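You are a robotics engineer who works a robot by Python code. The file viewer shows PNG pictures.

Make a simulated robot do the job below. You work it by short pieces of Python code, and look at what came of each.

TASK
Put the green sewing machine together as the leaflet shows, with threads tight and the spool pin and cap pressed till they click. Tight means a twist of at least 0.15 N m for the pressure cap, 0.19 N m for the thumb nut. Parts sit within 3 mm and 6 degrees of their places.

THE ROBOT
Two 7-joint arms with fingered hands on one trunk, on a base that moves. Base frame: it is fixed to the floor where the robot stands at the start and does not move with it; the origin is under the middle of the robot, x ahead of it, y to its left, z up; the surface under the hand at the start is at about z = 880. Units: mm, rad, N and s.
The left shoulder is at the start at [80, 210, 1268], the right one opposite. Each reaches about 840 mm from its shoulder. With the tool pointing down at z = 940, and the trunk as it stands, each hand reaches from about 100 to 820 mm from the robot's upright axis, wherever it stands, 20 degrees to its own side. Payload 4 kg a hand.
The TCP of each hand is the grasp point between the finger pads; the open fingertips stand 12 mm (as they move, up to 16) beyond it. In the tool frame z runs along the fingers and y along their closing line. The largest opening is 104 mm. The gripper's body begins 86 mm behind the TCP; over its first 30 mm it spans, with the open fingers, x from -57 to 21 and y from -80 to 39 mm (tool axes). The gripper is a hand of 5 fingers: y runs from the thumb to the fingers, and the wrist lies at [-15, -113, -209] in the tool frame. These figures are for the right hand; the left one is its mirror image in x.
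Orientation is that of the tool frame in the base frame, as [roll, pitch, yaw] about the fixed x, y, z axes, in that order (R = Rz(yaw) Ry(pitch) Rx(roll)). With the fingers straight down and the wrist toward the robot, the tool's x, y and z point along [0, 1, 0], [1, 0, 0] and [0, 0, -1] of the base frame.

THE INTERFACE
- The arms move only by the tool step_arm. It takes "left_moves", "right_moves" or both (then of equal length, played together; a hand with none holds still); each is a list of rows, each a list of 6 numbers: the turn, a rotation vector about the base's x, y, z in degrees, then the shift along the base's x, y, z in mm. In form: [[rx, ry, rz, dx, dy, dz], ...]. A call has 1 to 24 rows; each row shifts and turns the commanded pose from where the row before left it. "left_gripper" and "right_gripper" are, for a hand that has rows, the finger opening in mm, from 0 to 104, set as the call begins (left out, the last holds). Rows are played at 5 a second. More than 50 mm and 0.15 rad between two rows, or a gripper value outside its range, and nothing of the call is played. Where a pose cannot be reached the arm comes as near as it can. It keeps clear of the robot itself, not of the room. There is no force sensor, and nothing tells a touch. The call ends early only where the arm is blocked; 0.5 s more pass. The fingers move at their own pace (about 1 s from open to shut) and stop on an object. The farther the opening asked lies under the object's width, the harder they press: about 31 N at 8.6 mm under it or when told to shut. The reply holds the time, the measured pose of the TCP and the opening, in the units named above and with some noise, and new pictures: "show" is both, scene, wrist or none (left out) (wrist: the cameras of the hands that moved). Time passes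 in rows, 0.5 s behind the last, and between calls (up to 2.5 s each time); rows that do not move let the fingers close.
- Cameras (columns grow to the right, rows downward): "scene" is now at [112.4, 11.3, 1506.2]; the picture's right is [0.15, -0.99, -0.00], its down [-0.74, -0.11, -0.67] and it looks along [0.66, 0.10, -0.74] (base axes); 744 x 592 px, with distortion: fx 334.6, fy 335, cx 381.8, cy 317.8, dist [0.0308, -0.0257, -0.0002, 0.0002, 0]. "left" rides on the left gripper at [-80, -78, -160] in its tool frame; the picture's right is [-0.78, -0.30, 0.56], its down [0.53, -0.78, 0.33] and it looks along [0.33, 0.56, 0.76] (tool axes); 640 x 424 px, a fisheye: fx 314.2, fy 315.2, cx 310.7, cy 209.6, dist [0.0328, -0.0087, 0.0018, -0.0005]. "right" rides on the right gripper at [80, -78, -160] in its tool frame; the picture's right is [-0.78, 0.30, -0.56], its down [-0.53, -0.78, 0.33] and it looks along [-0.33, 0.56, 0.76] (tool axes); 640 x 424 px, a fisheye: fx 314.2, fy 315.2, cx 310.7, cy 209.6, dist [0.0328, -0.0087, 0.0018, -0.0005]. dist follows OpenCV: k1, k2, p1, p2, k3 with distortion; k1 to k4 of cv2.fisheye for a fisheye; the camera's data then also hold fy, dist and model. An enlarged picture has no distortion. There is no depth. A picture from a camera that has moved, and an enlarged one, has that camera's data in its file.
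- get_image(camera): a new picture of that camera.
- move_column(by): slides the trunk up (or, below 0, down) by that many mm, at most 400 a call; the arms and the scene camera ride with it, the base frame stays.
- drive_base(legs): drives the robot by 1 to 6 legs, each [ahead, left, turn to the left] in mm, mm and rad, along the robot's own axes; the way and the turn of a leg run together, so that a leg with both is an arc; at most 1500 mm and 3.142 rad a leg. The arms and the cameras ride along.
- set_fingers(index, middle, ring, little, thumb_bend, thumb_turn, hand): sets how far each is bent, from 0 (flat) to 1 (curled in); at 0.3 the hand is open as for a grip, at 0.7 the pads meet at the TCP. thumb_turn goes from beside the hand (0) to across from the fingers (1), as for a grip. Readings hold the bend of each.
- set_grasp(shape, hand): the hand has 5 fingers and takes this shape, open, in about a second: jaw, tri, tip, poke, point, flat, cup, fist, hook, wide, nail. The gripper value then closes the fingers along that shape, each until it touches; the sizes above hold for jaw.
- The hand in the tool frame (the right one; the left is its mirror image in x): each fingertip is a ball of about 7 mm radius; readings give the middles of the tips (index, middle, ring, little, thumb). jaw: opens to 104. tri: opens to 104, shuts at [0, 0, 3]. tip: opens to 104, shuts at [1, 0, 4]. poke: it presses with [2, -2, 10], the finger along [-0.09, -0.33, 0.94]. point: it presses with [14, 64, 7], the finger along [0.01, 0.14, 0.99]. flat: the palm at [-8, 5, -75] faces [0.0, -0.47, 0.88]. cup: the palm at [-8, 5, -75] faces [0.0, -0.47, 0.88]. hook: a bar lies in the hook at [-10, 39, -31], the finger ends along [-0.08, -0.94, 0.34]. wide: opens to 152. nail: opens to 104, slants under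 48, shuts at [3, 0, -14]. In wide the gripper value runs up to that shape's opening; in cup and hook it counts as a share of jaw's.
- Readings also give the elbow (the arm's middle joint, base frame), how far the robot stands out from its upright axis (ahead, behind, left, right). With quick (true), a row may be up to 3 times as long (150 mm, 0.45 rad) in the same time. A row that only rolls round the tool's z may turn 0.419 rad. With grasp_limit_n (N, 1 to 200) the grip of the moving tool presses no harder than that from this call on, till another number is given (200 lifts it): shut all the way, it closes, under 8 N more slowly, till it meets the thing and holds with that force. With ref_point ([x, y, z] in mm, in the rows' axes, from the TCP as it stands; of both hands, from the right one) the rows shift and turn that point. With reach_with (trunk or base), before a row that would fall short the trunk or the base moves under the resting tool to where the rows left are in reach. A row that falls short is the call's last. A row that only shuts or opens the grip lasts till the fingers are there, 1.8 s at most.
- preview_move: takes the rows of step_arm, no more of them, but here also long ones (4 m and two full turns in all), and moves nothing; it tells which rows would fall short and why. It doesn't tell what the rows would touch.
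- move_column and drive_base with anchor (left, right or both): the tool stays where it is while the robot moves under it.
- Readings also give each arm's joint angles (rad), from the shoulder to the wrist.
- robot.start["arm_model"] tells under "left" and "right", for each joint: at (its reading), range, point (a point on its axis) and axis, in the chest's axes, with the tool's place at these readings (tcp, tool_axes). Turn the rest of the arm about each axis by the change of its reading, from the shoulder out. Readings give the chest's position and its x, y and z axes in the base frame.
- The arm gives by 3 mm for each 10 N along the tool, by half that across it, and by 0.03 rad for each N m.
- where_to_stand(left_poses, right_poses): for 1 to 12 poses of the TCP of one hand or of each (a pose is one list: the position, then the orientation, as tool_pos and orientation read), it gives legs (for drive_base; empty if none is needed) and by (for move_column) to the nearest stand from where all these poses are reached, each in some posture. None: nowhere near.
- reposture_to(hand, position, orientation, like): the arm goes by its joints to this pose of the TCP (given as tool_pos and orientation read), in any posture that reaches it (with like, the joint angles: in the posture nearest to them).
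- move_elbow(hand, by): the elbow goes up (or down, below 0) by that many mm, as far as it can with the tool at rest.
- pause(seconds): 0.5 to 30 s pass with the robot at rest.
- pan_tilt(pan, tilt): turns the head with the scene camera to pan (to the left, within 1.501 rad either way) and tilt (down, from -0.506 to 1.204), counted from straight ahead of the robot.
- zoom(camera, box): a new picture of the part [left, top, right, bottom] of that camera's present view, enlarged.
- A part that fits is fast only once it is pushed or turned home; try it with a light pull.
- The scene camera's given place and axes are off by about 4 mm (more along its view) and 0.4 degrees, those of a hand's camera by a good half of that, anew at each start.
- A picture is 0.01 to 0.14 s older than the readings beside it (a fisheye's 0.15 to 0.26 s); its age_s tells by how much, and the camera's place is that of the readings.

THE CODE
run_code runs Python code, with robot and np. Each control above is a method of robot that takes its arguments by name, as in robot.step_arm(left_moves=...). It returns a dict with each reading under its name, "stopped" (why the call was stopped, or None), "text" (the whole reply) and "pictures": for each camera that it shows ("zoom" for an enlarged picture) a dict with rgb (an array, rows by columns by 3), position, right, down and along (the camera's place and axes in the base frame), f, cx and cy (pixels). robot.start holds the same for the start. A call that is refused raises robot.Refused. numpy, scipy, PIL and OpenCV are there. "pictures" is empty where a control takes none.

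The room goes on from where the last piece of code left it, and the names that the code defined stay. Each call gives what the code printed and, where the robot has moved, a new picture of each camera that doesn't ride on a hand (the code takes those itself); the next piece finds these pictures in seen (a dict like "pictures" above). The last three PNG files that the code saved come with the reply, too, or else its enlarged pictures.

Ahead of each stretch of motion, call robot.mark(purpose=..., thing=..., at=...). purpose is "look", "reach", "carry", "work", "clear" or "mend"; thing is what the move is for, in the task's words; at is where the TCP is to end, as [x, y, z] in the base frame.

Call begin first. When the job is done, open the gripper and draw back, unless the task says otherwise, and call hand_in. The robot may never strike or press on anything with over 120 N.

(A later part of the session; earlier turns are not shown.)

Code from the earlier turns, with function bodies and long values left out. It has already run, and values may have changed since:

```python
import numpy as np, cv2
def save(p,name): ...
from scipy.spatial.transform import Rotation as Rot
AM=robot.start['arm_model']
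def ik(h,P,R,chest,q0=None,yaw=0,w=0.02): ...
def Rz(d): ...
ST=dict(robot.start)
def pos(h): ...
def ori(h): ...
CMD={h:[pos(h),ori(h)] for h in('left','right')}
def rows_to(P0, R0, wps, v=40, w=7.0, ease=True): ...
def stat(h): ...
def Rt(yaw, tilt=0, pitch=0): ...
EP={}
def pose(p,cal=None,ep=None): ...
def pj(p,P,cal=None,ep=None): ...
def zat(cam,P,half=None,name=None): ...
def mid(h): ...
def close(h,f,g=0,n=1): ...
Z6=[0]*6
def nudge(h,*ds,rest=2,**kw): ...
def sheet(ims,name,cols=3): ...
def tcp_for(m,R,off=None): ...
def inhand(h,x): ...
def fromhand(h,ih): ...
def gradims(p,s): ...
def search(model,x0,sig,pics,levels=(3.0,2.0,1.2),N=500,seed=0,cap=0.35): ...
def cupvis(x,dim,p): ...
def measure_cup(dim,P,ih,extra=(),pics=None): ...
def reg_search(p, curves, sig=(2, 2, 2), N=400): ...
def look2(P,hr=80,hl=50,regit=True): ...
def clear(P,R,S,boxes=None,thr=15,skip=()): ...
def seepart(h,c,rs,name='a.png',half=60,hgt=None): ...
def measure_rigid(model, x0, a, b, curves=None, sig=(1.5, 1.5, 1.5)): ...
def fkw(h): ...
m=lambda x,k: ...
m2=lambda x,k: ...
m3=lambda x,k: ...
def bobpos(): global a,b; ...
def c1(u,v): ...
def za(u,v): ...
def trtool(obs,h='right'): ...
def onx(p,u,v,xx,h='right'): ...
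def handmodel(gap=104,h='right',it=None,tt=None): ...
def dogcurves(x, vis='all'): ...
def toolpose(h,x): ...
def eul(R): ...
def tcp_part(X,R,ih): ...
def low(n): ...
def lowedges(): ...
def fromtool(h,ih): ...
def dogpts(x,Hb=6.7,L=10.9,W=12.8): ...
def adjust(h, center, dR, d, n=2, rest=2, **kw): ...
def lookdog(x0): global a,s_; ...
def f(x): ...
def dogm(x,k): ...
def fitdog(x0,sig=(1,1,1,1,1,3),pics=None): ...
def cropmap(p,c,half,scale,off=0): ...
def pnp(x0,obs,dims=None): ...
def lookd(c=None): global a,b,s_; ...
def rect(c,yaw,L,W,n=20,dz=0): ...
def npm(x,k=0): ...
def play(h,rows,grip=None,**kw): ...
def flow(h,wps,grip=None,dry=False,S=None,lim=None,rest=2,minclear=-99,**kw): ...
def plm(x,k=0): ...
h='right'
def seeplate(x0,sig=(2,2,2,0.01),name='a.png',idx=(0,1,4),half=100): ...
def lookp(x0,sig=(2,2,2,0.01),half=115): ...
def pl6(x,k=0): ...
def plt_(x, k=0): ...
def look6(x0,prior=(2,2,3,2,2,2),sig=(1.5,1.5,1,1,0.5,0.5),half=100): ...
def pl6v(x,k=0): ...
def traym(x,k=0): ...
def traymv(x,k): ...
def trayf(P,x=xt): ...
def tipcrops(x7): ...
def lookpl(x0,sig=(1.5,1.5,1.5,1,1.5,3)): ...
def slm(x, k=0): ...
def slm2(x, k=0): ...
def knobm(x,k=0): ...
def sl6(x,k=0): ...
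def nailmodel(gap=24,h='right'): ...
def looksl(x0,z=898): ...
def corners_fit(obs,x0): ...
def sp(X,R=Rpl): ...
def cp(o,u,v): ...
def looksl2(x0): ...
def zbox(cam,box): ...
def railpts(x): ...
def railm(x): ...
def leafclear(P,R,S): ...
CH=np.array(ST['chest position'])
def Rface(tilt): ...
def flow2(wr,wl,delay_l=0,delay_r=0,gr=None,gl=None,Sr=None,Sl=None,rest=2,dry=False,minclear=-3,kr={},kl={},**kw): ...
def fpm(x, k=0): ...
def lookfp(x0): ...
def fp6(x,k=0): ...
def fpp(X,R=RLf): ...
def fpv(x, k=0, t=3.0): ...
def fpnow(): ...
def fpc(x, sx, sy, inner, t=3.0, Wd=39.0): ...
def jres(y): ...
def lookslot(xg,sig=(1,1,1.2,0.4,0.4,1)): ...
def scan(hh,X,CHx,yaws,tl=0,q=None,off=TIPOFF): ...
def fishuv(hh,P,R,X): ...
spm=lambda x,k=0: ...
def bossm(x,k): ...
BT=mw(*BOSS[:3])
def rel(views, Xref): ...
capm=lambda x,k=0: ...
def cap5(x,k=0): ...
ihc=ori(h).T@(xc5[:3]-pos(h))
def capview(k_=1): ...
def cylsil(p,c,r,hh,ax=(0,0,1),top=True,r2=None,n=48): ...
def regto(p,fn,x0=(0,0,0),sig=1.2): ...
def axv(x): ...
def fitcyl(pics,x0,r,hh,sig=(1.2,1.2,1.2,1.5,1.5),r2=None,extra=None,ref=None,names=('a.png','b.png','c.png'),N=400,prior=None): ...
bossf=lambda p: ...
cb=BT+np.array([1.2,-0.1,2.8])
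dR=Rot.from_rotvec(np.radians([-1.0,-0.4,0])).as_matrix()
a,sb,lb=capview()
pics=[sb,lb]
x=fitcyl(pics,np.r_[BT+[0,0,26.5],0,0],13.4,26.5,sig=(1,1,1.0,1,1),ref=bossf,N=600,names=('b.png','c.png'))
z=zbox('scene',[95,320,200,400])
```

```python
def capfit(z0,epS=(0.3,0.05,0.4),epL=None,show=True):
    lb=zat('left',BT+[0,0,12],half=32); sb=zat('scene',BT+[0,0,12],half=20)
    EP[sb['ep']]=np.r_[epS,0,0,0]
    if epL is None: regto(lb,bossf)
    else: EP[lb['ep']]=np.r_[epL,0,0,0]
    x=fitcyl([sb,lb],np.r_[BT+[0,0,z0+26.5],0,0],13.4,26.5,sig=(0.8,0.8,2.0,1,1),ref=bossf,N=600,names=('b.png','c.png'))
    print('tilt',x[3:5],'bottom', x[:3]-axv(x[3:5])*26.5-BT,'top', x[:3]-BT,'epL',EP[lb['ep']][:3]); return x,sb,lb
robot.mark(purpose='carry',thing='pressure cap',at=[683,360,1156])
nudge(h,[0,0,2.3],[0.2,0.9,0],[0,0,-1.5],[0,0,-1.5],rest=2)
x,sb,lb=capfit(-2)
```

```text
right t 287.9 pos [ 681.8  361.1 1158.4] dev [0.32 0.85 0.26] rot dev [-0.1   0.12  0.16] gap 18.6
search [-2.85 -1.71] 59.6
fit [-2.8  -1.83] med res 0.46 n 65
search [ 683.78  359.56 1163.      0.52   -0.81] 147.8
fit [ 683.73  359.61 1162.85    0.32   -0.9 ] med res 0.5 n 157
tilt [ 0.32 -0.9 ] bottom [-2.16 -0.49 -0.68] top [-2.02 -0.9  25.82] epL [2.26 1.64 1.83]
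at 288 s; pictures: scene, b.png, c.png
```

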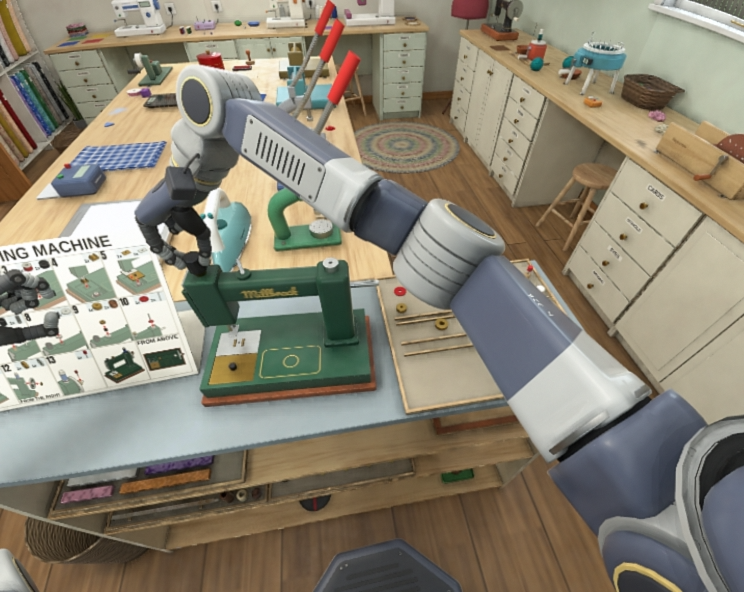

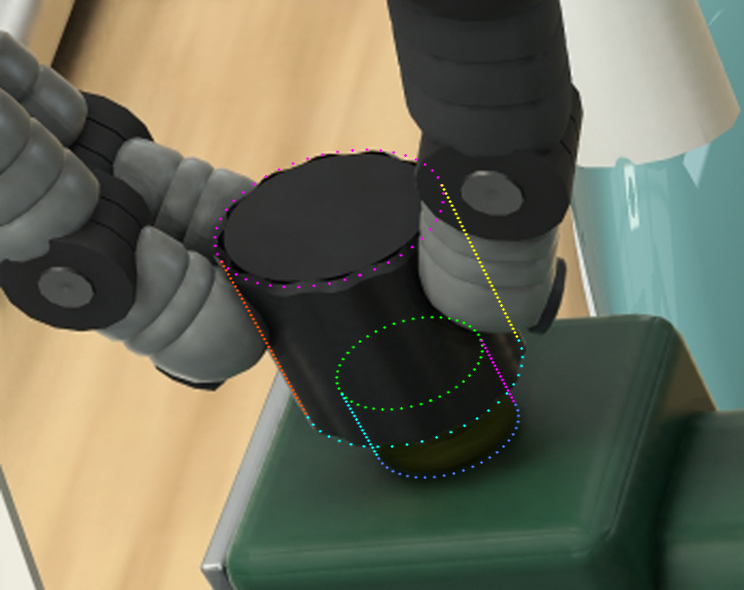

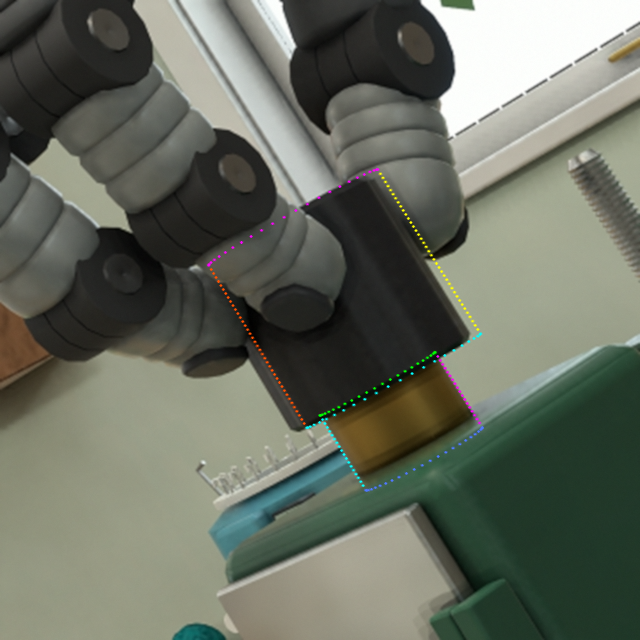

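```python
epL=(2.05,1.6,-0.15)
nudge(h,[0,0,-2.5],[0,0,-2.5],rest=2)
x,sb,lb=capfit(-5,epL=epL)
```

```text
right t 288.9 pos [ 682.4  360.3 1154.5] dev [0.92 0.05 1.36] rot dev [-0.28  0.1   0.16] gap 19.0
search [ 686.34  360.88 1156.11    0.51    0.69] 168.6
fit [ 686.27  360.9  1156.04    0.36    0.4 ] med res 0.46 n 178
tilt [0.36 0.4 ] bottom [ 0.36  0.2  -7.5 ] top [ 0.53  0.39 19.  ] epL [ 2.05  1.6  -0.15]
at 289 s; pictures: scene, b.png, c.png
```

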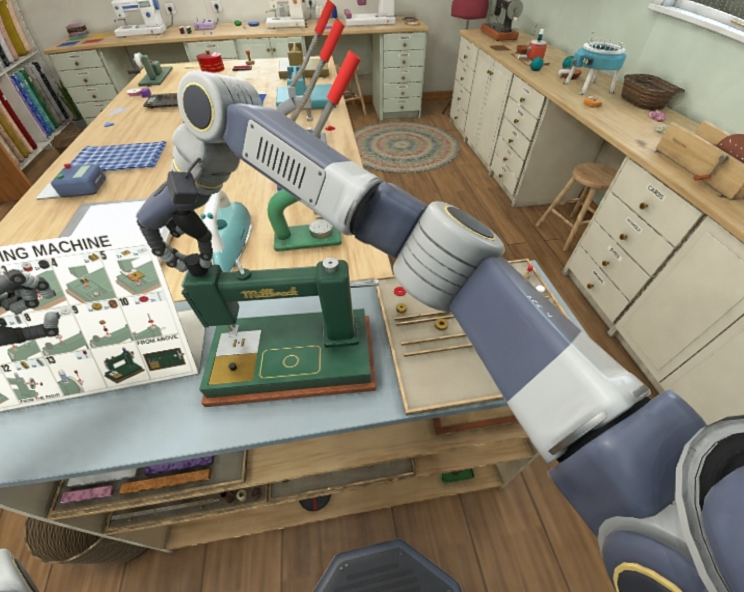

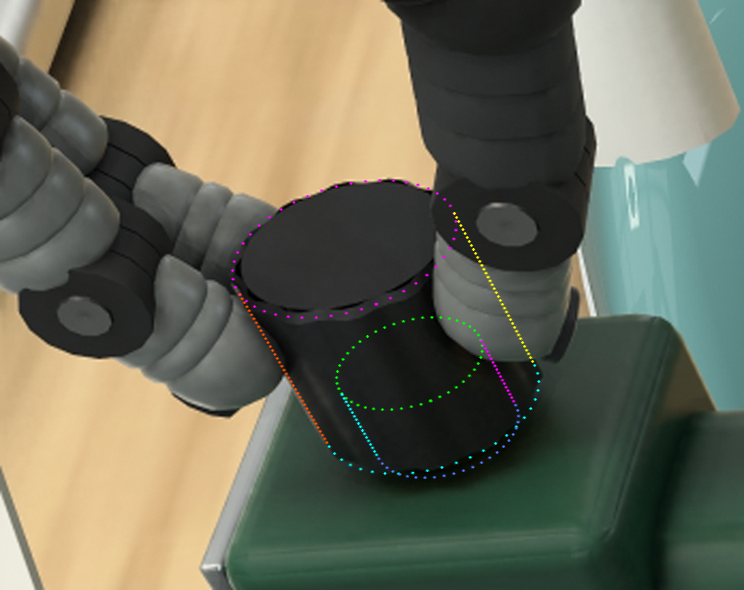

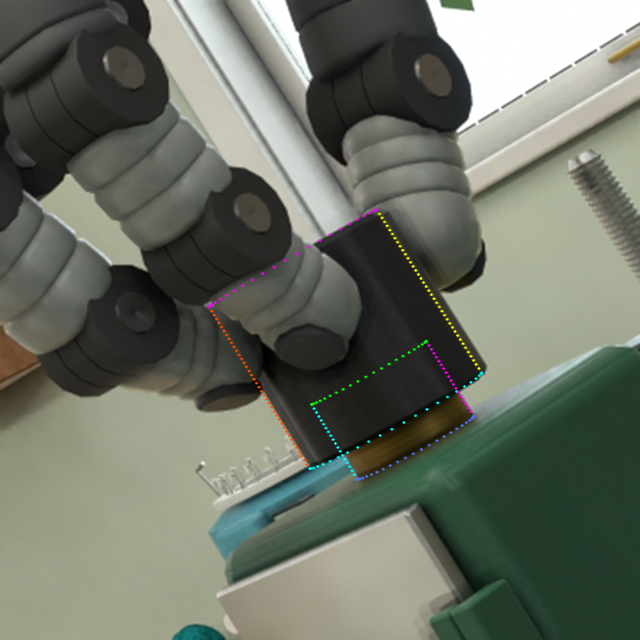

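```python
def yawof(R): y=R[:,1]; return np.degrees(np.arctan2(y[1],y[0]))
def turnrows(h,C,ang,dz=0,step=8.3,ease=True):
    P0,R0=CMD[h]; n=int(np.ceil(abs(ang)/step))+(1 if ease else 0)
    wts=np.ones(n); 
    if ease and n>3: wts[0]=wts[-1]=0.5
    s=np.r_[0,np.cumsum(wts)/wts.sum()]; rows=[]; Pp=P0
    for i in range(1,n+1):
        P=np.array(C)+Rz(ang*s[i])@(P0-np.array(C))+[0,0,dz*s[i]]
        rows.append([0,0,ang*(s[i]-s[i-1]),*(P-Pp)]); Pp=P
    return [[float(v) for v in r] for r in rows]
print(yawof(CMD[h][1]), CMD[h][0]+CMD[h][1]@ihc, BT, pos(h)+ori(h)@ihc)
Ck=CMD[h][0]+CMD[h][1]@ihc
rows=turnrows(h,Ck,-100,dz=-1.0)
print(robot.preview_move(right_moves=rows)['text'])
rows2=turnrows(h,Ck,-150,dz=-1.0)
print(robot.preview_move(right_moves=rows2)['text'])
```

```text
80.01848241730264 [ 683.26  358.39 1157.52] [ 685.75  360.52 1137.03] [ 684.19  358.47 1158.88]
every row is in reach
right fingertips at the last pose, as now bent (base frame): [[702.0, 364.0, 1148.0], [699.0, 346.0, 1149.0], [672.0, 339.0, 1218.0], [666.0, 329.0, 1222.0], [668.0, 367.0, 1148.0]]
right hand would fall short: row 15, 16, 17, 18, 19, 20 (row 15: joint 4 at its end (1 is at the shoulder); short by 1.0 mm and 0.052 rad; no clear posture reaches the last pose from here; it does with the base 141.0 mm ahead and 141.0 to the left; with reach_with the robot looks for a place from which the rows are in reach)
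right fingertips at the last pose, as now bent (base frame): [[699.0, 348.0, 1147.0], [684.0, 339.0, 1148.0], [661.0, 355.0, 1217.0], [649.0, 353.0, 1221.0], [680.0, 376.0, 1147.0]]
at 289 s; pictures: scene
```

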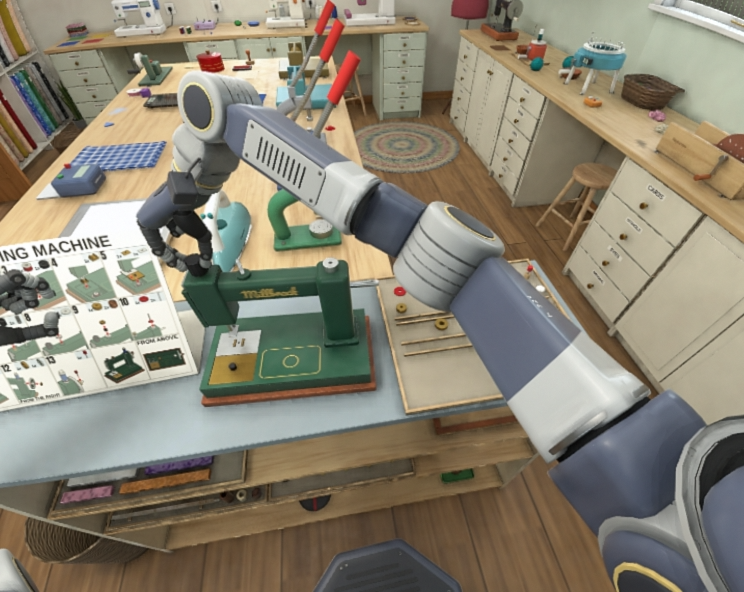

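```python
robot.mark(purpose='work',thing='pressure cap',at=[684,356,1150])
Ck=CMD[h][0]+CMD[h][1]@np.array([-2.0,-1.1,-4.4])
play(h,[[0,0,0,0,0,-2.0]]+turnrows(h,Ck,-100,dz=-1.0)+[Z6]); stat(h); print(ST['right_fingertips'])
x,sb,lb=capfit(-9,epL=epL)
a=zat('right',BT+[0,0,10],half=55); save(a,'a.png')
```

```text
right t 292.3 pos [ 685.9  361.3 1151.6] dev [0.9  1.16 1.46] rot dev [-0.01 -0.17  0.07] gap 19.6
[[8.9, 13.8, 4.2], [-9.3, 17.2, 2.6], [-24.9, -4.3, -66.3], [-37.5, -6.6, -70.0], [-0.2, -18.4, 3.1]]
search [ 685.88  360.76 1156.29    0.78   -0.08] 121.6
fit [ 686.09  360.66 1156.23    0.11   -0.33] med res 0.43 n 129
tilt [ 0.11 -0.33] bottom [ 0.3  0.3 -7.3] top [ 0.35  0.14 19.2 ] epL [ 2.05  1.6  -0.15]
at 292 s; pictures: scene, b.png, c.png, a.png
```

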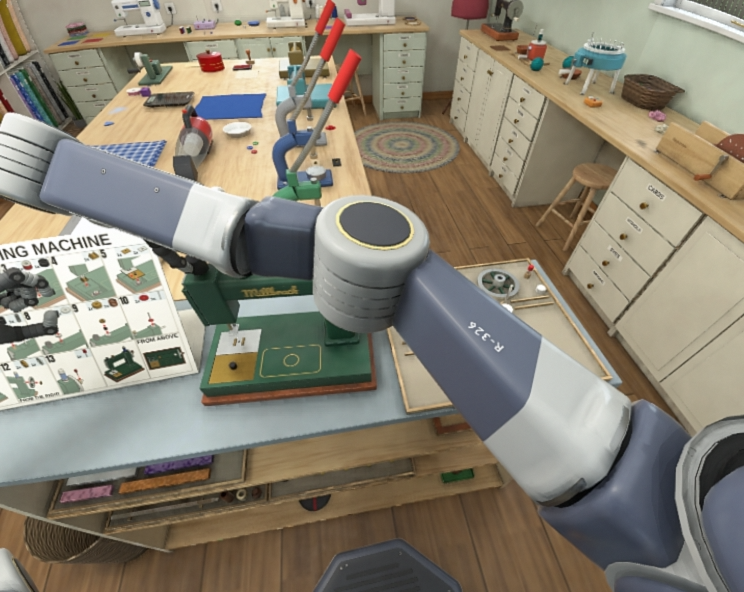

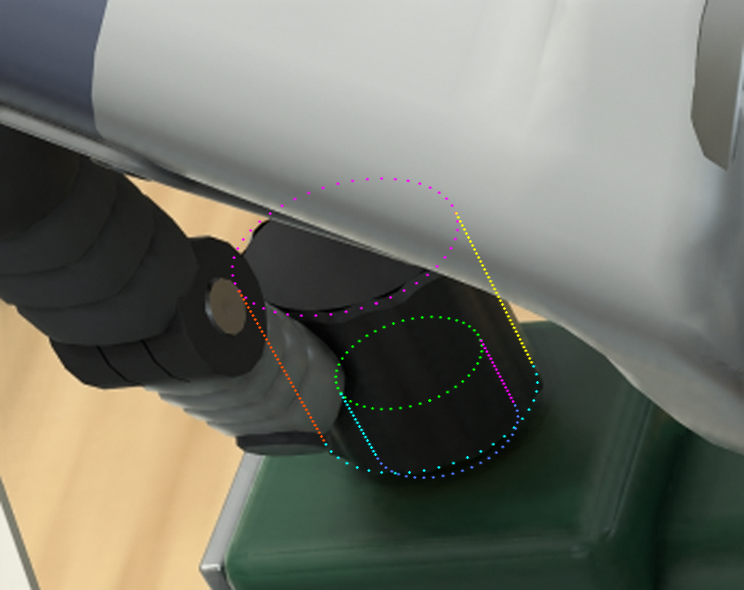

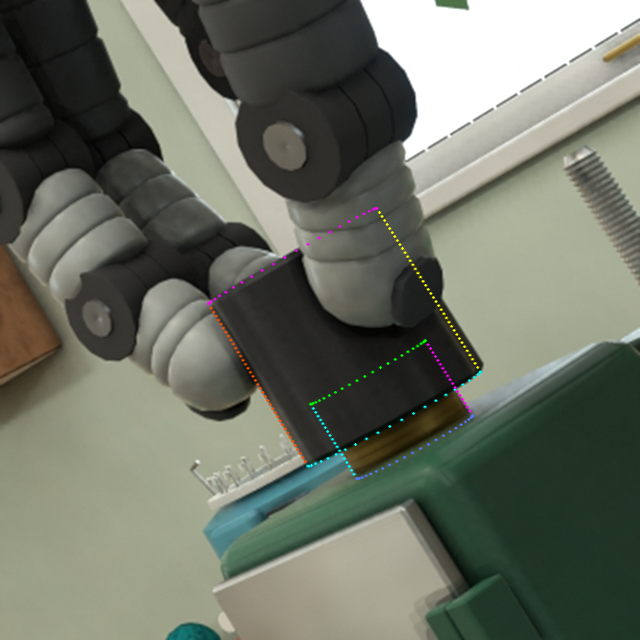

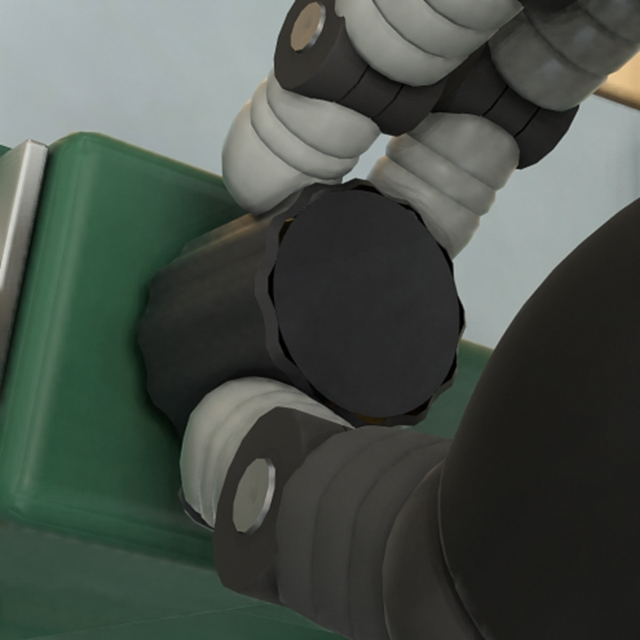

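```python
def brassh(p):
    # visible height of the brass boss in the left picture, along the nearest side
    t,_=pose(p); e=t-BT; e[2]=0; e/=np.linalg.norm(e); e2=np.cross([0,0,1.],e); out=[]
    zz=np.arange(-15,0,0.05)
    for a_ in (-0.3,0,0.3):
        P=BT+8.97*(np.cos(a_)*e+np.sin(a_)*e2)+np.outer(zz,[0,0,1.]); uv=pj(p,P).astype(np.float32)
        c=cv2.remap(p['rgb'].astype(np.float32),uv[:,0][None],uv[:,1][None],cv2.INTER_LINEAR)[0]
        s=c[:,0]-c[:,2]; ok=s>0.5*np.percentile(s,95); ok&=c[:,0]>c[:,1]
        out.append(round(ok.sum()*0.05,2))
    return out
print('brass',brassh(lb))
IHC=np.array([-2.0,-1.0,-4.4])
Ck=CMD[h][0]+CMD[h][1]@IHC
def backswing(h,C,ihc_,yaw1,grip,dz=0):
    P0,R0=CMD[h]; y0=yawof(R0); R1=Rt(yaw1,0); ang=yaw1-y0
    n=int(np.ceil(abs(ang)/8.3))+1; w_=np.ones(n); w_[0]=w_[-1]=0.5; s=np.cumsum(w_)/w_.sum()
    dRl=Rot.from_matrix(R1@(Rz(ang)@R0).T).as_rotvec()
    wps=[]
    for s_ in s:
        R=Rot.from_rotvec(dRl*s_).as_matrix()@Rz(ang*s_)@R0
        wps.append((np.array(C)+[0,0,dz*s_]-R@ihc_,R))
    rows=rows_to(P0,R0,wps,v=1e3,w=1e3)[0]
    play(h,[Z6]+rows,grip=grip)
robot.mark(purpose='work',thing='pressure cap',at=[684,360,1151])
backswing(h,Ck,IHC,80,38,dz=1.0); stat(h)
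close(h,18)
a0=zat('right',pos(h)+ori(h)@IHC,half=40)
Ck=CMD[h][0]+CMD[h][1]@IHC
play(h,turnrows(h,Ck,-100,dz=-1.0)+[Z6]); stat(h); print(ST['right_fingertips'])
a1=zat('right',pos(h)+ori(h)@IHC,half=40)
lb=zat('left',BT+[0,0,5],half=25); EP[lb['ep']]=np.r_[epL,0,0,0]; print('brass',brassh(lb))
sheet([a0['rgb'],a1['rgb'],lb['rgb']],'a.png',3)
```

```text
brass [np.float64(3.45), np.float64(3.55), np.float64(3.25)]
right t 296.6 pos [ 680.3  361.2 1149.7] dev [-1.19  1.19 -1.44] rot dev [0.11 0.1  0.17] gap 39.5
right t 298.6 pos [ 680.8  361.2 1149.9] dev [-0.69  1.19 -1.24] rot dev [0.01 0.23 0.05] gap 16.0
tips [8.9, 11.9, 3.3] [1.2, -17.5, 2.8] mid [ 675.33  359.31 1146.87]
right t 301.8 pos [ 687.1  365.  1150.8] dev [2.19 4.78 0.66] rot dev [0.32 0.04 0.47] gap 16.2
[[8.9, 11.9, 3.3], [-9.4, 16.9, 4.6], [-24.6, -4.6, -65.4], [-36.4, -5.0, -70.2], [0.0, -17.7, 2.4]]
brass [np.float64(3.3), np.float64(3.3), np.float64(3.35)]
at 302 s; pictures: scene, a.png
```

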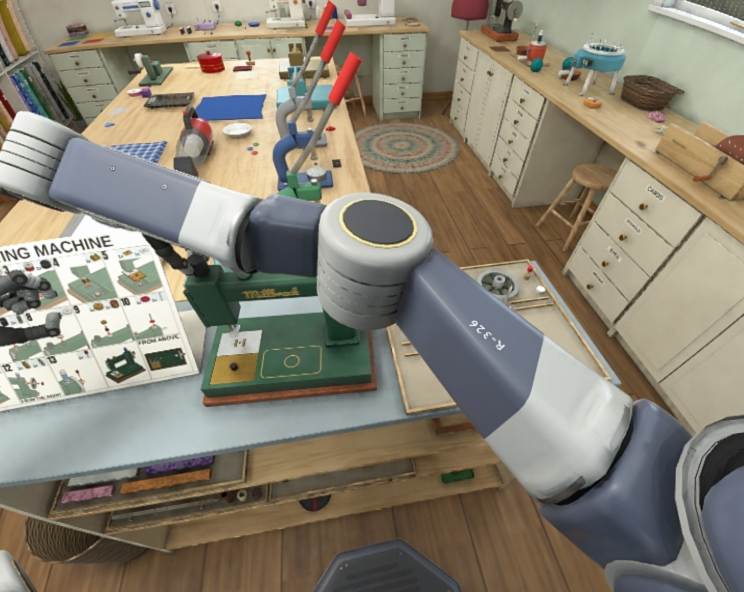

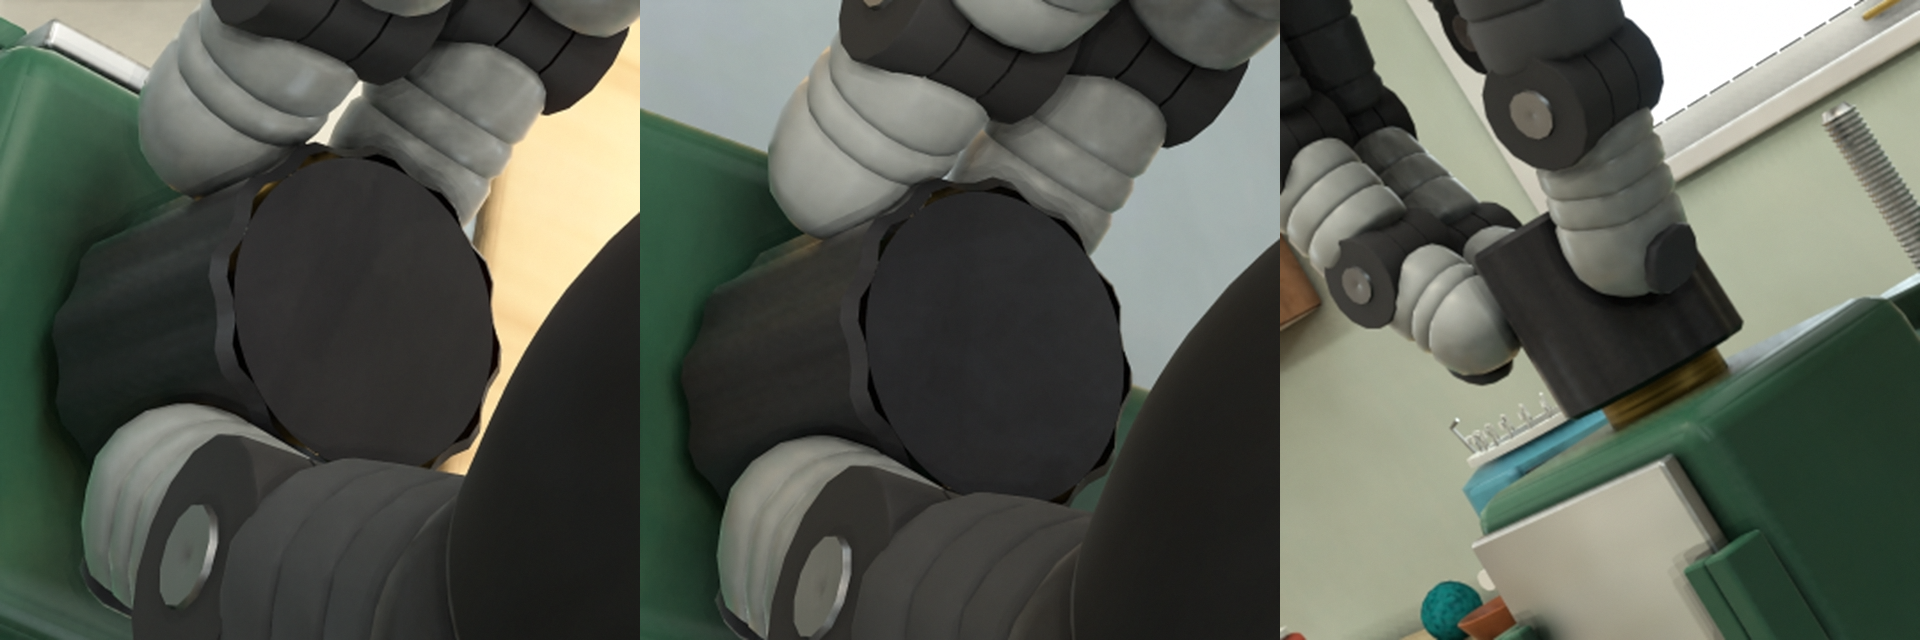

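```python
def tricentre(h):
    T=np.array(ST[h+'_fingertips'])[[0,1,4],:2]; A=2*(T[1:]-T[0]); b_=(T[1:]**2).sum(1)-(T[0]**2).sum(); c=np.linalg.solve(A,b_); return c,np.linalg.norm(T[0]-c)
print(tricentre(h))
lb0=lb
robot.mark(purpose='work',thing='pressure cap',at=[687,364,1153])
nudge(h,[1.5,3.5,3.0],rest=1)
lb=zat('left',BT+[0,0,5],half=25); EP[lb['ep']]=np.r_[epL,0,0,0]; print('brass',brassh(lb)); print(tricentre(h))
sheet([lb0['rgb'],lb['rgb']],'a.png',2)
```

```text
(array([-4.26, -0.28]), np.float64(17.93284175626326))
right t 302.5 pos [ 687.4  365.5 1151.1] dev [ 0.99  1.78 -2.04] rot dev [0.1  0.12 0.13] gap 16.0
brass [np.float64(3.25), np.float64(3.2), np.float64(3.1)]
(array([-5.52, -0.62]), np.float64(17.946973356798317))
at 303 s; pictures: scene, a.png
```

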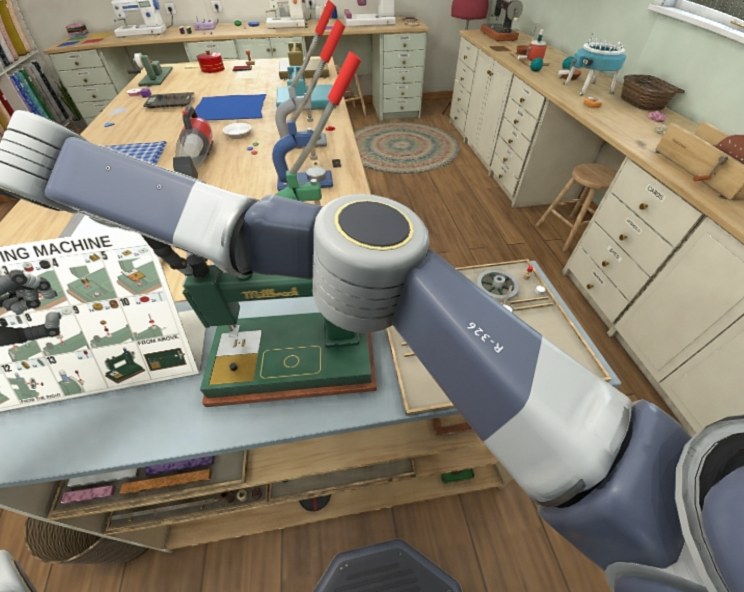

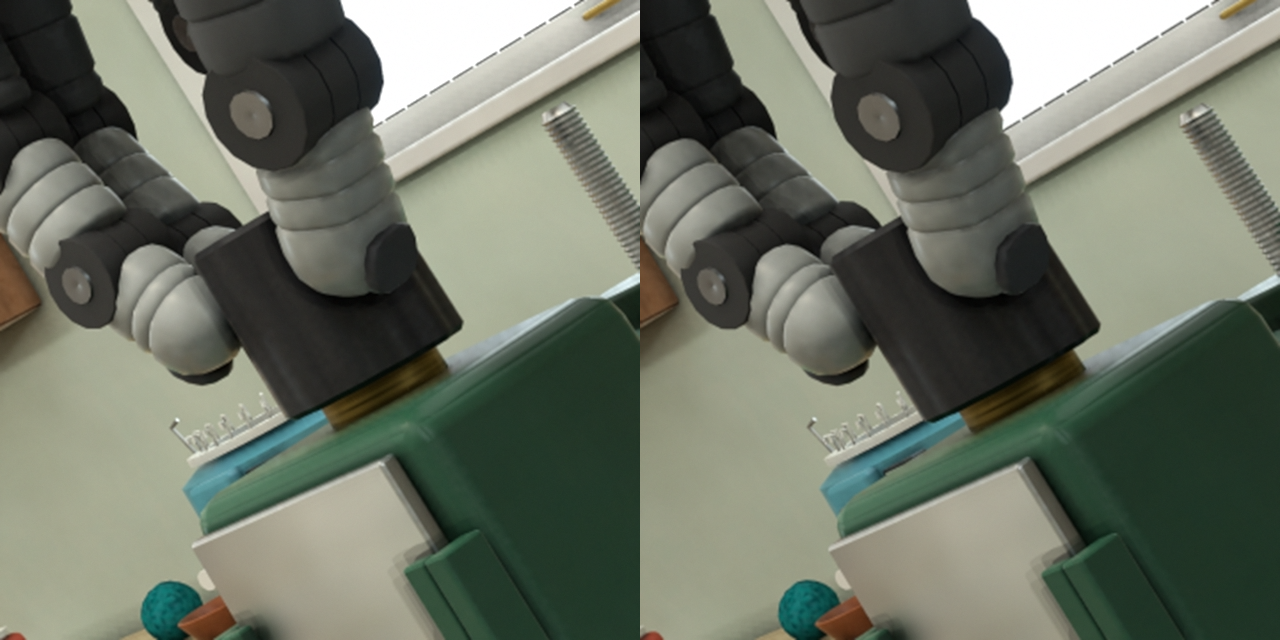

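```python
CK=np.array([684.9,360.3,1155.0])
def stroke(h,C,y0,ang,force,gopen,ihc0,dz=-0.4,back=True,zoomhalf=40):
    if back:
        z=CMD[h][0][2]
        backswing(h,np.r_[C[:2],C[2]],ihc0,y0,gopen)
        close(h,force)
    c,r=tricentre(h); print('centre in hand',c,r,'axis',(pos(h)+ori(h)@np.r_[c,0])[:2])
    a0=zat(h,pos(h)+ori(h)@np.r_[c,ihc0[2]],half=zoomhalf)
    P0,R0=CMD[h]; n=int(np.ceil(abs(ang)/8.3))+1; w_=np.ones(n); w_[0]=w_[-1]=0.5; s=np.cumsum(w_)/w_.sum()
    cc=np.r_[c,0]; e0=P0-(np.r_[C[:2],P0[2]]-R0@cc); wps=[]
    for s_ in s:
        R=Rz(ang*s_)@R0; wps.append((np.r_[C[:2],P0[2]+dz*s_]-R@cc+e0*(1-s_),R))
    play(h,rows_to(P0,R0,wps,v=1e3,w=1e3)[0]+[Z6]); stat(h)
    c2,r2=tricentre(h); print('centre in hand',c2,r2,'axis',(pos(h)+ori(h)@np.r_[c2,0])[:2],ST[h+'_fingertips'])
    a1=zat(h,pos(h)+ori(h)@np.r_[c,ihc0[2]],half=zoomhalf)
    return a0,a1
robot.mark(purpose='work',thing='pressure cap',at=[687,363,1150])
IHC=np.array([-2.5,-1.0,-4.4])
a0,a1=stroke(h,CK,80,-100,18,38,IHC)
lb=zat('left',BT+[0,0,5],half=25); EP[lb['ep']]=np.r_[epL,0,0,0]; print('brass',brassh(lb))
sheet([a0['rgb'],a1['rgb'],lb['rgb']],'a.png',3)
```

```text
right t 308.5 pos [ 682.2  361.3 1149.2] dev [-0.41 -0.42 -1.4 ] rot dev [ 0.43  0.27 -0.18] gap 20.9
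tips [7.7, 12.7, 4.5] [-0.4, -20.6, 3.4] mid [ 677.89  358.09 1145.25]
centre in hand [-2.58 -2.43] 18.29654840759346 axis [684.31 358.45]
right t 311.8 pos [ 688.5  360.6 1150.4] dev [ 0.43 -1.29  0.2 ] rot dev [-0.12  0.01 -0.16] gap 18.0
centre in hand [-3.02 -1.89] 18.521526948907663 axis [685.69 358.41] [[9.0, 12.2, 2.8], [-10.4, 15.1, 3.2], [-24.7, -5.0, -66.3], [-36.9, -5.3, -72.0], [-2.4, -20.4, 2.3]]
brass [np.float64(3.15), np.float64(3.0), np.float64(3.15)]
at 312 s; pictures: scene, a.png
```

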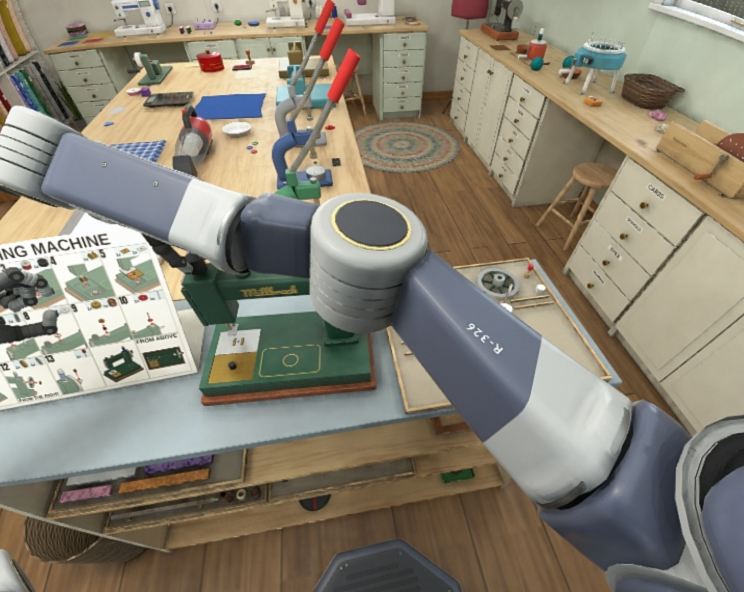

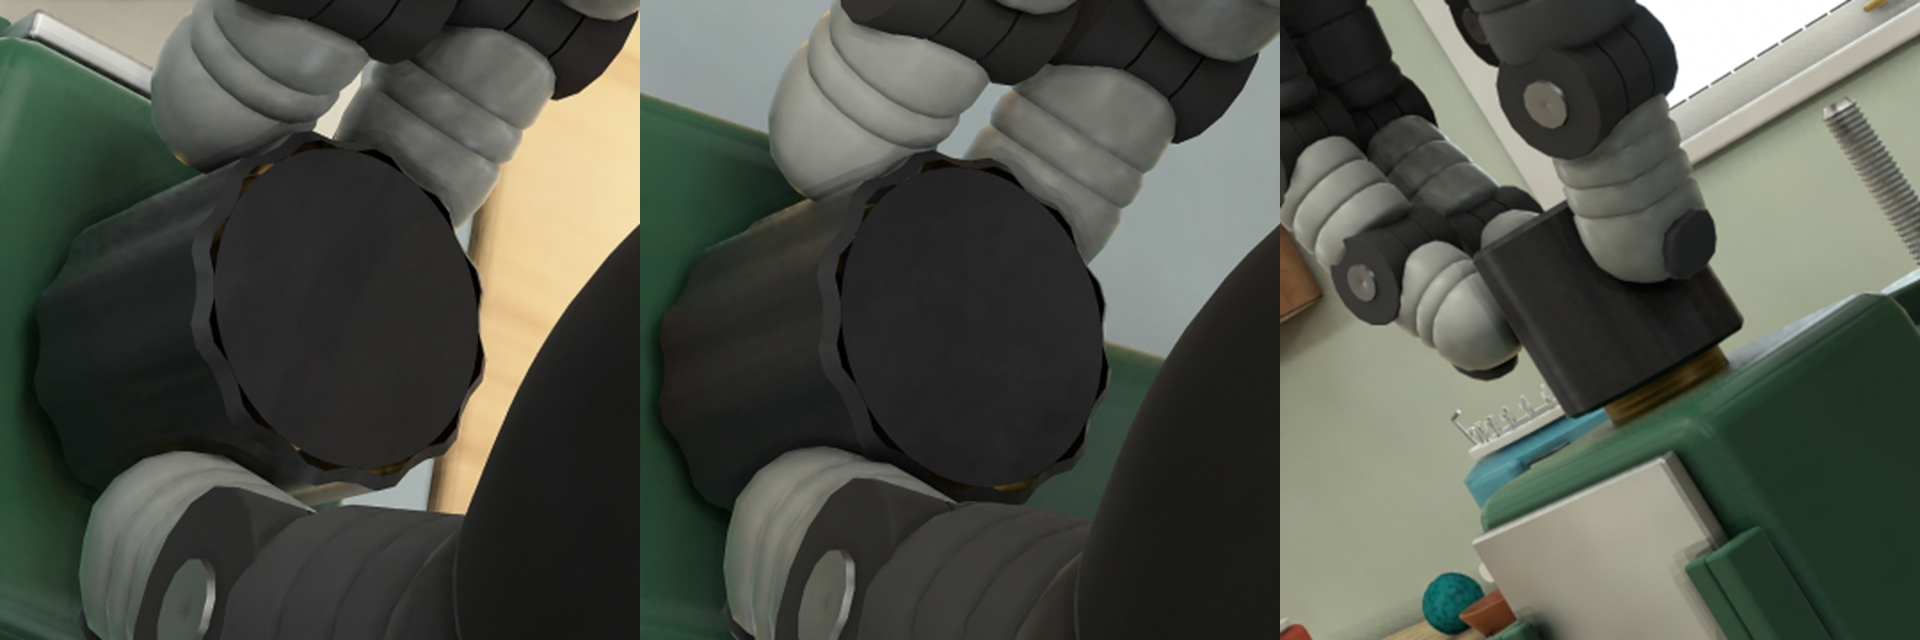

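```python
a0,a1=stroke(h,CK+[0,-0.6,0],80,-100,18,38,IHC,dz=-0.2)
lb=zat('left',BT+[0,0,5],half=25); EP[lb['ep']]=np.r_[epL,0,0,0]; print('brass',brassh(lb))
sheet([a0['rgb'],a1['rgb'],lb['rgb']],'a.png',3)
```

```text
right t 317.3 pos [ 682.3  362.4 1151. ] dev [-0.31  1.28  0.4 ] rot dev [ 0.08 -0.07  0.11] gap 23.1
tips [9.3, 14.8, 4.2] [-0.5, -23.1, 2.8] mid [ 677.26  359.07 1147.49]
centre in hand [-3.34 -2.15] 21.141105705144557 axis [685.22 359.71]
right t 320.6 pos [ 688.5  361.4 1150.9] dev [ 0.44 -0.7   0.5 ] rot dev [ 0.28 -0.08  0.24] gap 18.0
centre in hand [-4.36 -2.22] 19.015342911223247 axis [684.93 358.04] [[9.4, 10.9, 3.0], [-9.8, 16.0, 2.3], [-25.2, -5.3, -66.3], [-36.9, -4.8, -71.1], [-0.8, -20.9, 2.6]]
brass [np.float64(2.85), np.float64(2.8), np.float64(2.85)]
at 321 s; pictures: scene, a.png
```

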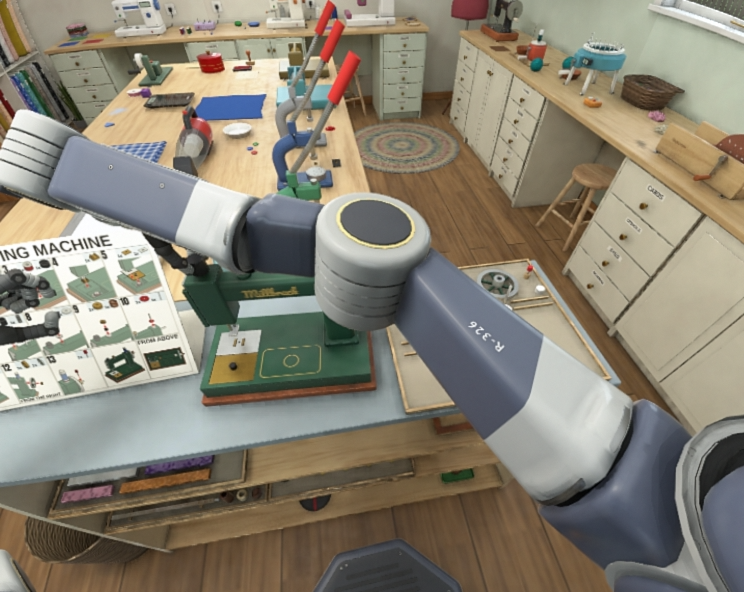

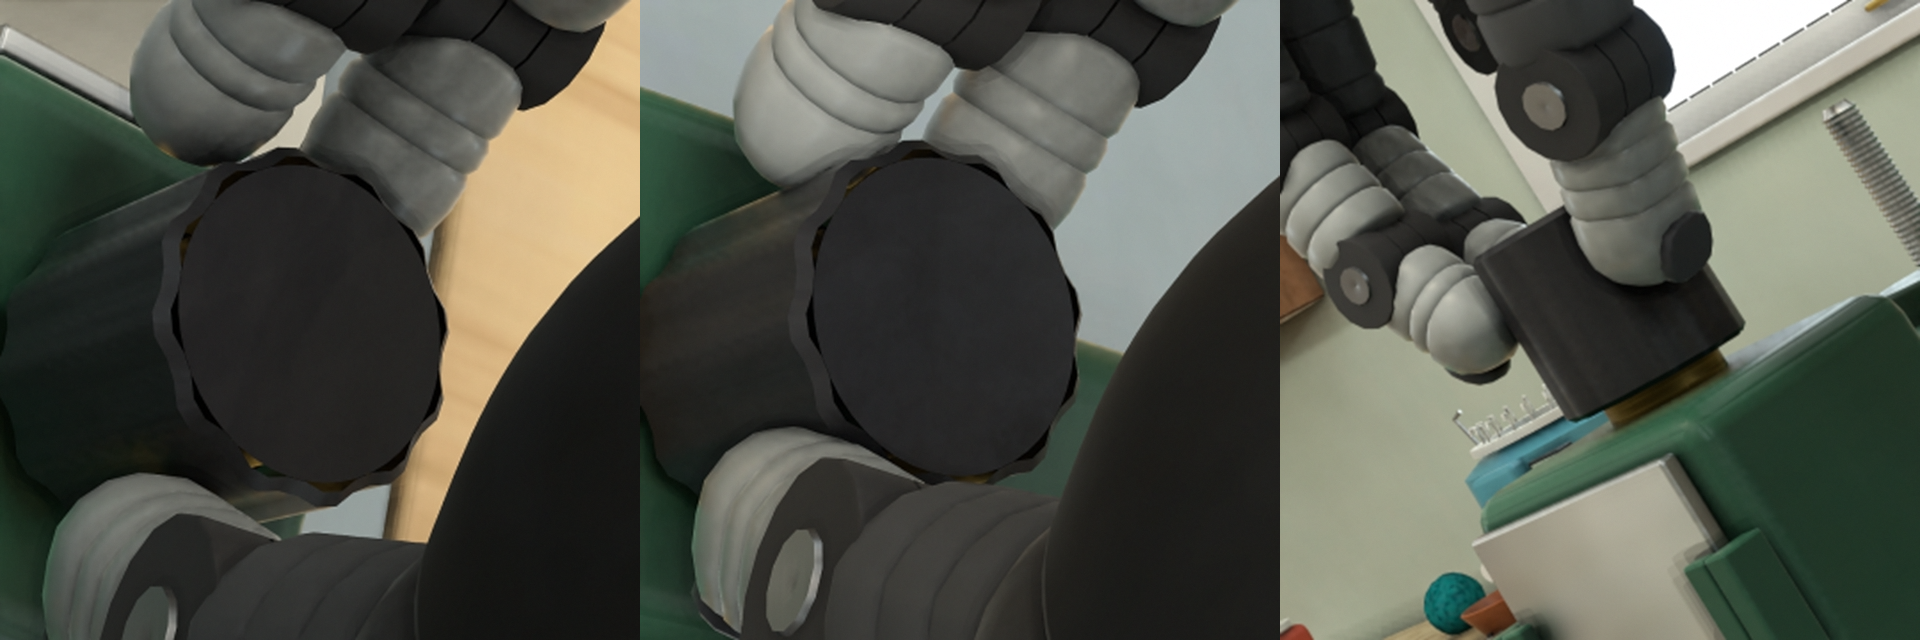

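```python
def stroke(h,C,y0,ang,force,gopen,ihc0,dz=-0.4,back=True,zoomhalf=40,nclose=2):
    if back:
        backswing(h,np.r_[C[:2],C[2]],ihc0,y0,gopen)
        close(h,force,n=nclose)
    c,r=tricentre(h); print('centre in hand',c,r,'axis',(pos(h)+ori(h)@np.r_[c,0])[:2])
    a0=zat(h,pos(h)+ori(h)@np.r_[c,ihc0[2]],half=zoomhalf)
    P0,R0=CMD[h]; n=int(np.ceil(abs(ang)/8.3))+1; w_=np.ones(n); w_[0]=w_[-1]=0.5; s=np.cumsum(w_)/w_.sum()
    cc=np.r_[c,0]; e0=P0-(np.r_[C[:2],P0[2]]-R0@cc); wps=[]
    for s_ in s:
        R=Rz(ang*s_)@R0; wps.append((np.r_[C[:2],P0[2]+dz*s_]-R@cc+e0*(1-s_),R))
    play(h,rows_to(P0,R0,wps,v=1e3,w=1e3)[0]+[Z6]); stat(h)
    c2,r2=tricentre(h); print('centre in hand',c2,r2,'axis',(pos(h)+ori(h)@np.r_[c2,0])[:2],ST[h+'_fingertips'])
    a1=zat(h,pos(h)+ori(h)@np.r_[c,ihc0[2]],half=zoomhalf)
    return a0,a1
CK=np.array([684.9,359.5,1154.7]); IHC=np.array([-3.0,-1.5,-4.4])
a0,a1=stroke(h,CK,80,-100,20,35,IHC,dz=-0.3)
lb=zat('left',BT+[0,0,5],half=25); EP[lb['ep']]=np.r_[epL,0,0,0]; print('brass',brassh(lb))
sheet([a0['rgb'],a1['rgb'],lb['rgb']],'a.png',3)
```

```text
right t 326.1 pos [ 682.2  361.1 1149.9] dev [-0.01 -0.4  -0.4 ] rot dev [0.28 0.42 0.17] gap 18.2
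tips [8.2, 11.6, 4.5] [1.3, -20.0, 3.2] mid [ 676.77  357.79 1146.07]
centre in hand [-2.99 -2.51] 18.007421249822734 axis [684.71 358.12]
right t 329.4 pos [ 689.   362.2 1149.3] dev [ 0.72  0.75 -0.7 ] rot dev [ 0.07 -0.31 -0.16] gap 15.7
centre in hand [-4.74 -2.24] 18.30192927045237 axis [685.26 358.53] [[8.3, 10.6, 4.3], [-9.6, 15.4, 4.3], [-24.6, -4.7, -64.3], [-37.2, -6.0, -69.5], [-0.3, -20.0, 3.2]]
brass [np.float64(2.55), np.float64(2.65), np.float64(2.7)]
at 329 s; pictures: scene, a.png
```

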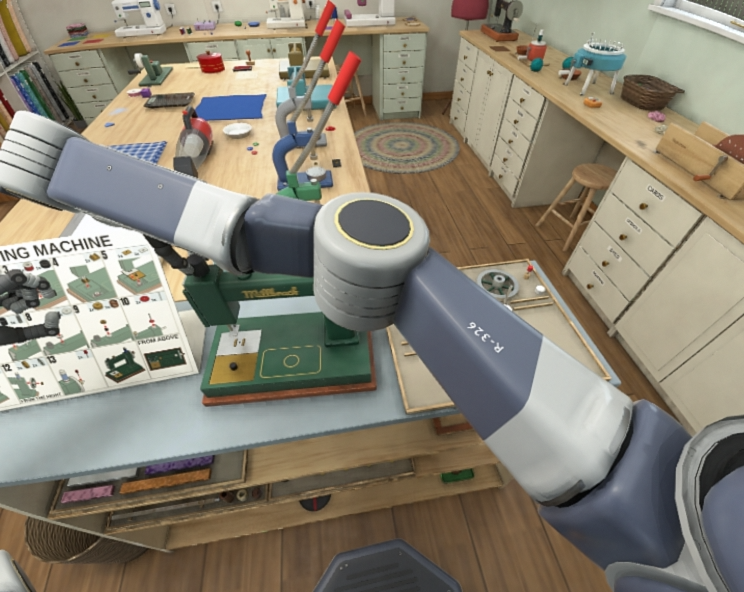

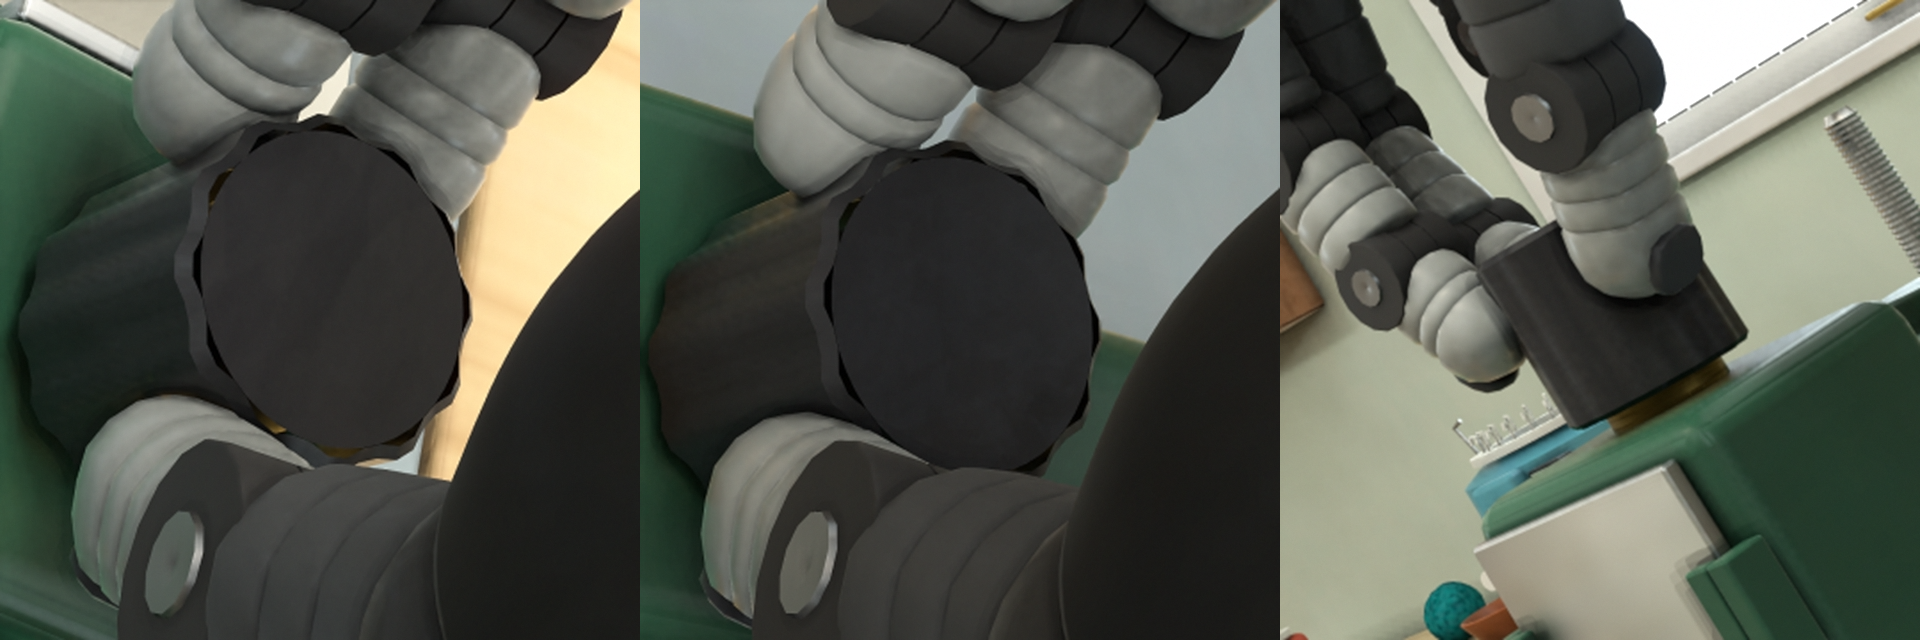

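```python
print(CH, ST['right_joint angles'], AM['right']['range'])
q0=np.array(ST['right_joint angles'])
import inspect
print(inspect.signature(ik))
def yawrange(X,CHx,off,q0,y_start=30):
    rg_=np.array(AM['right']['range']); res=[]
    qs,e=ik('right',tcp_for(X,Rt(y_start),off),Rt(y_start),CHx,q0)
    if e>1: return None
    for sg in (1,-1):
        q=qs; yw=y_start
        while abs(yw)<200:
            R=Rt(yw+sg*5); q2,e=ik('right',tcp_for(X,R,off),R,CHx,q)
            if e>1 or np.abs(q2-q).max()>0.6: break
            q=q2; yw+=sg*5
        res.append(yw)
    return res
for dy in (0,80,160,240):
  for dz in (0,-60,60):
    CHx=CH+np.array([0,dy,dz]) if np.ndim(CH)==1 else None
    print(dy,dz,'boss',yawrange(np.r_[685,360,1150.],CHx,np.zeros(3),q0),'stud',yawrange(np.r_[677,295,1145.],CHx,np.zeros(3),q0))
```

```text
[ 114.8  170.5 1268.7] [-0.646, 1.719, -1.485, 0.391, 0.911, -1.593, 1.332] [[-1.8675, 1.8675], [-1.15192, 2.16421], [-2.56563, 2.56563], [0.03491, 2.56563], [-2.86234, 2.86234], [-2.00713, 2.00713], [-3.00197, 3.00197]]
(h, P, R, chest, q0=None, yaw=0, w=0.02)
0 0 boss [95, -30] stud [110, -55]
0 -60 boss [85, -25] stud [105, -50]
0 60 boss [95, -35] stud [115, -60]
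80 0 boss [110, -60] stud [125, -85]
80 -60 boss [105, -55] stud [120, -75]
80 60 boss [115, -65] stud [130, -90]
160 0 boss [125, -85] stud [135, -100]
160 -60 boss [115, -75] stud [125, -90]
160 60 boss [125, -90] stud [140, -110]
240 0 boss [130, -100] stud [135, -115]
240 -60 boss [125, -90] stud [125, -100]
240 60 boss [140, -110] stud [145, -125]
at 329 s; pictures: none, as the robot has not moved
```

```python
CK=np.array([684.9,359.0,1154.4]); IHC=np.array([-3.0,-2.0,-4.4])
a0,a1=stroke(h,CK,83,-105,20,35,IHC,dz=-0.25)
lb=zat('left',BT+[0,0,5],half=25); EP[lb['ep']]=np.r_[epL,0,0,0]; print('brass',brassh(lb))
sheet([a0['rgb'],a1['rgb'],lb['rgb']],'a.png',3)
```

```text
right t 335.7 pos [ 683.7  360.9 1149. ] dev [ 1.53 -0.45 -1.  ] rot dev [-0.1  -0.05 -0.31] gap 17.0
tips [10.6, 13.1, 4.3] [0.5, -18.8, 3.6] mid [ 677.84  358.77 1145.05]
centre in hand [-1.64 -0.57] 18.35061691987658 axis [685.25 360.12]
right t 338.9 pos [ 687.1  361.4 1150.6] dev [1.05 1.1  0.85] rot dev [-0.   -0.16 -0.05] gap 16.5
centre in hand [-4.67 -1.08] 18.459111200394233 axis [684.34 357.47] [[6.9, 13.3, 4.0], [-10.3, 16.5, 3.6], [-24.5, -4.1, -65.8], [-36.0, -4.6, -70.7], [0.5, -18.8, 3.6]]
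brass [np.float64(2.4), np.float64(2.3), np.float64(2.3)]
at 339 s; pictures: scene, a.png
```

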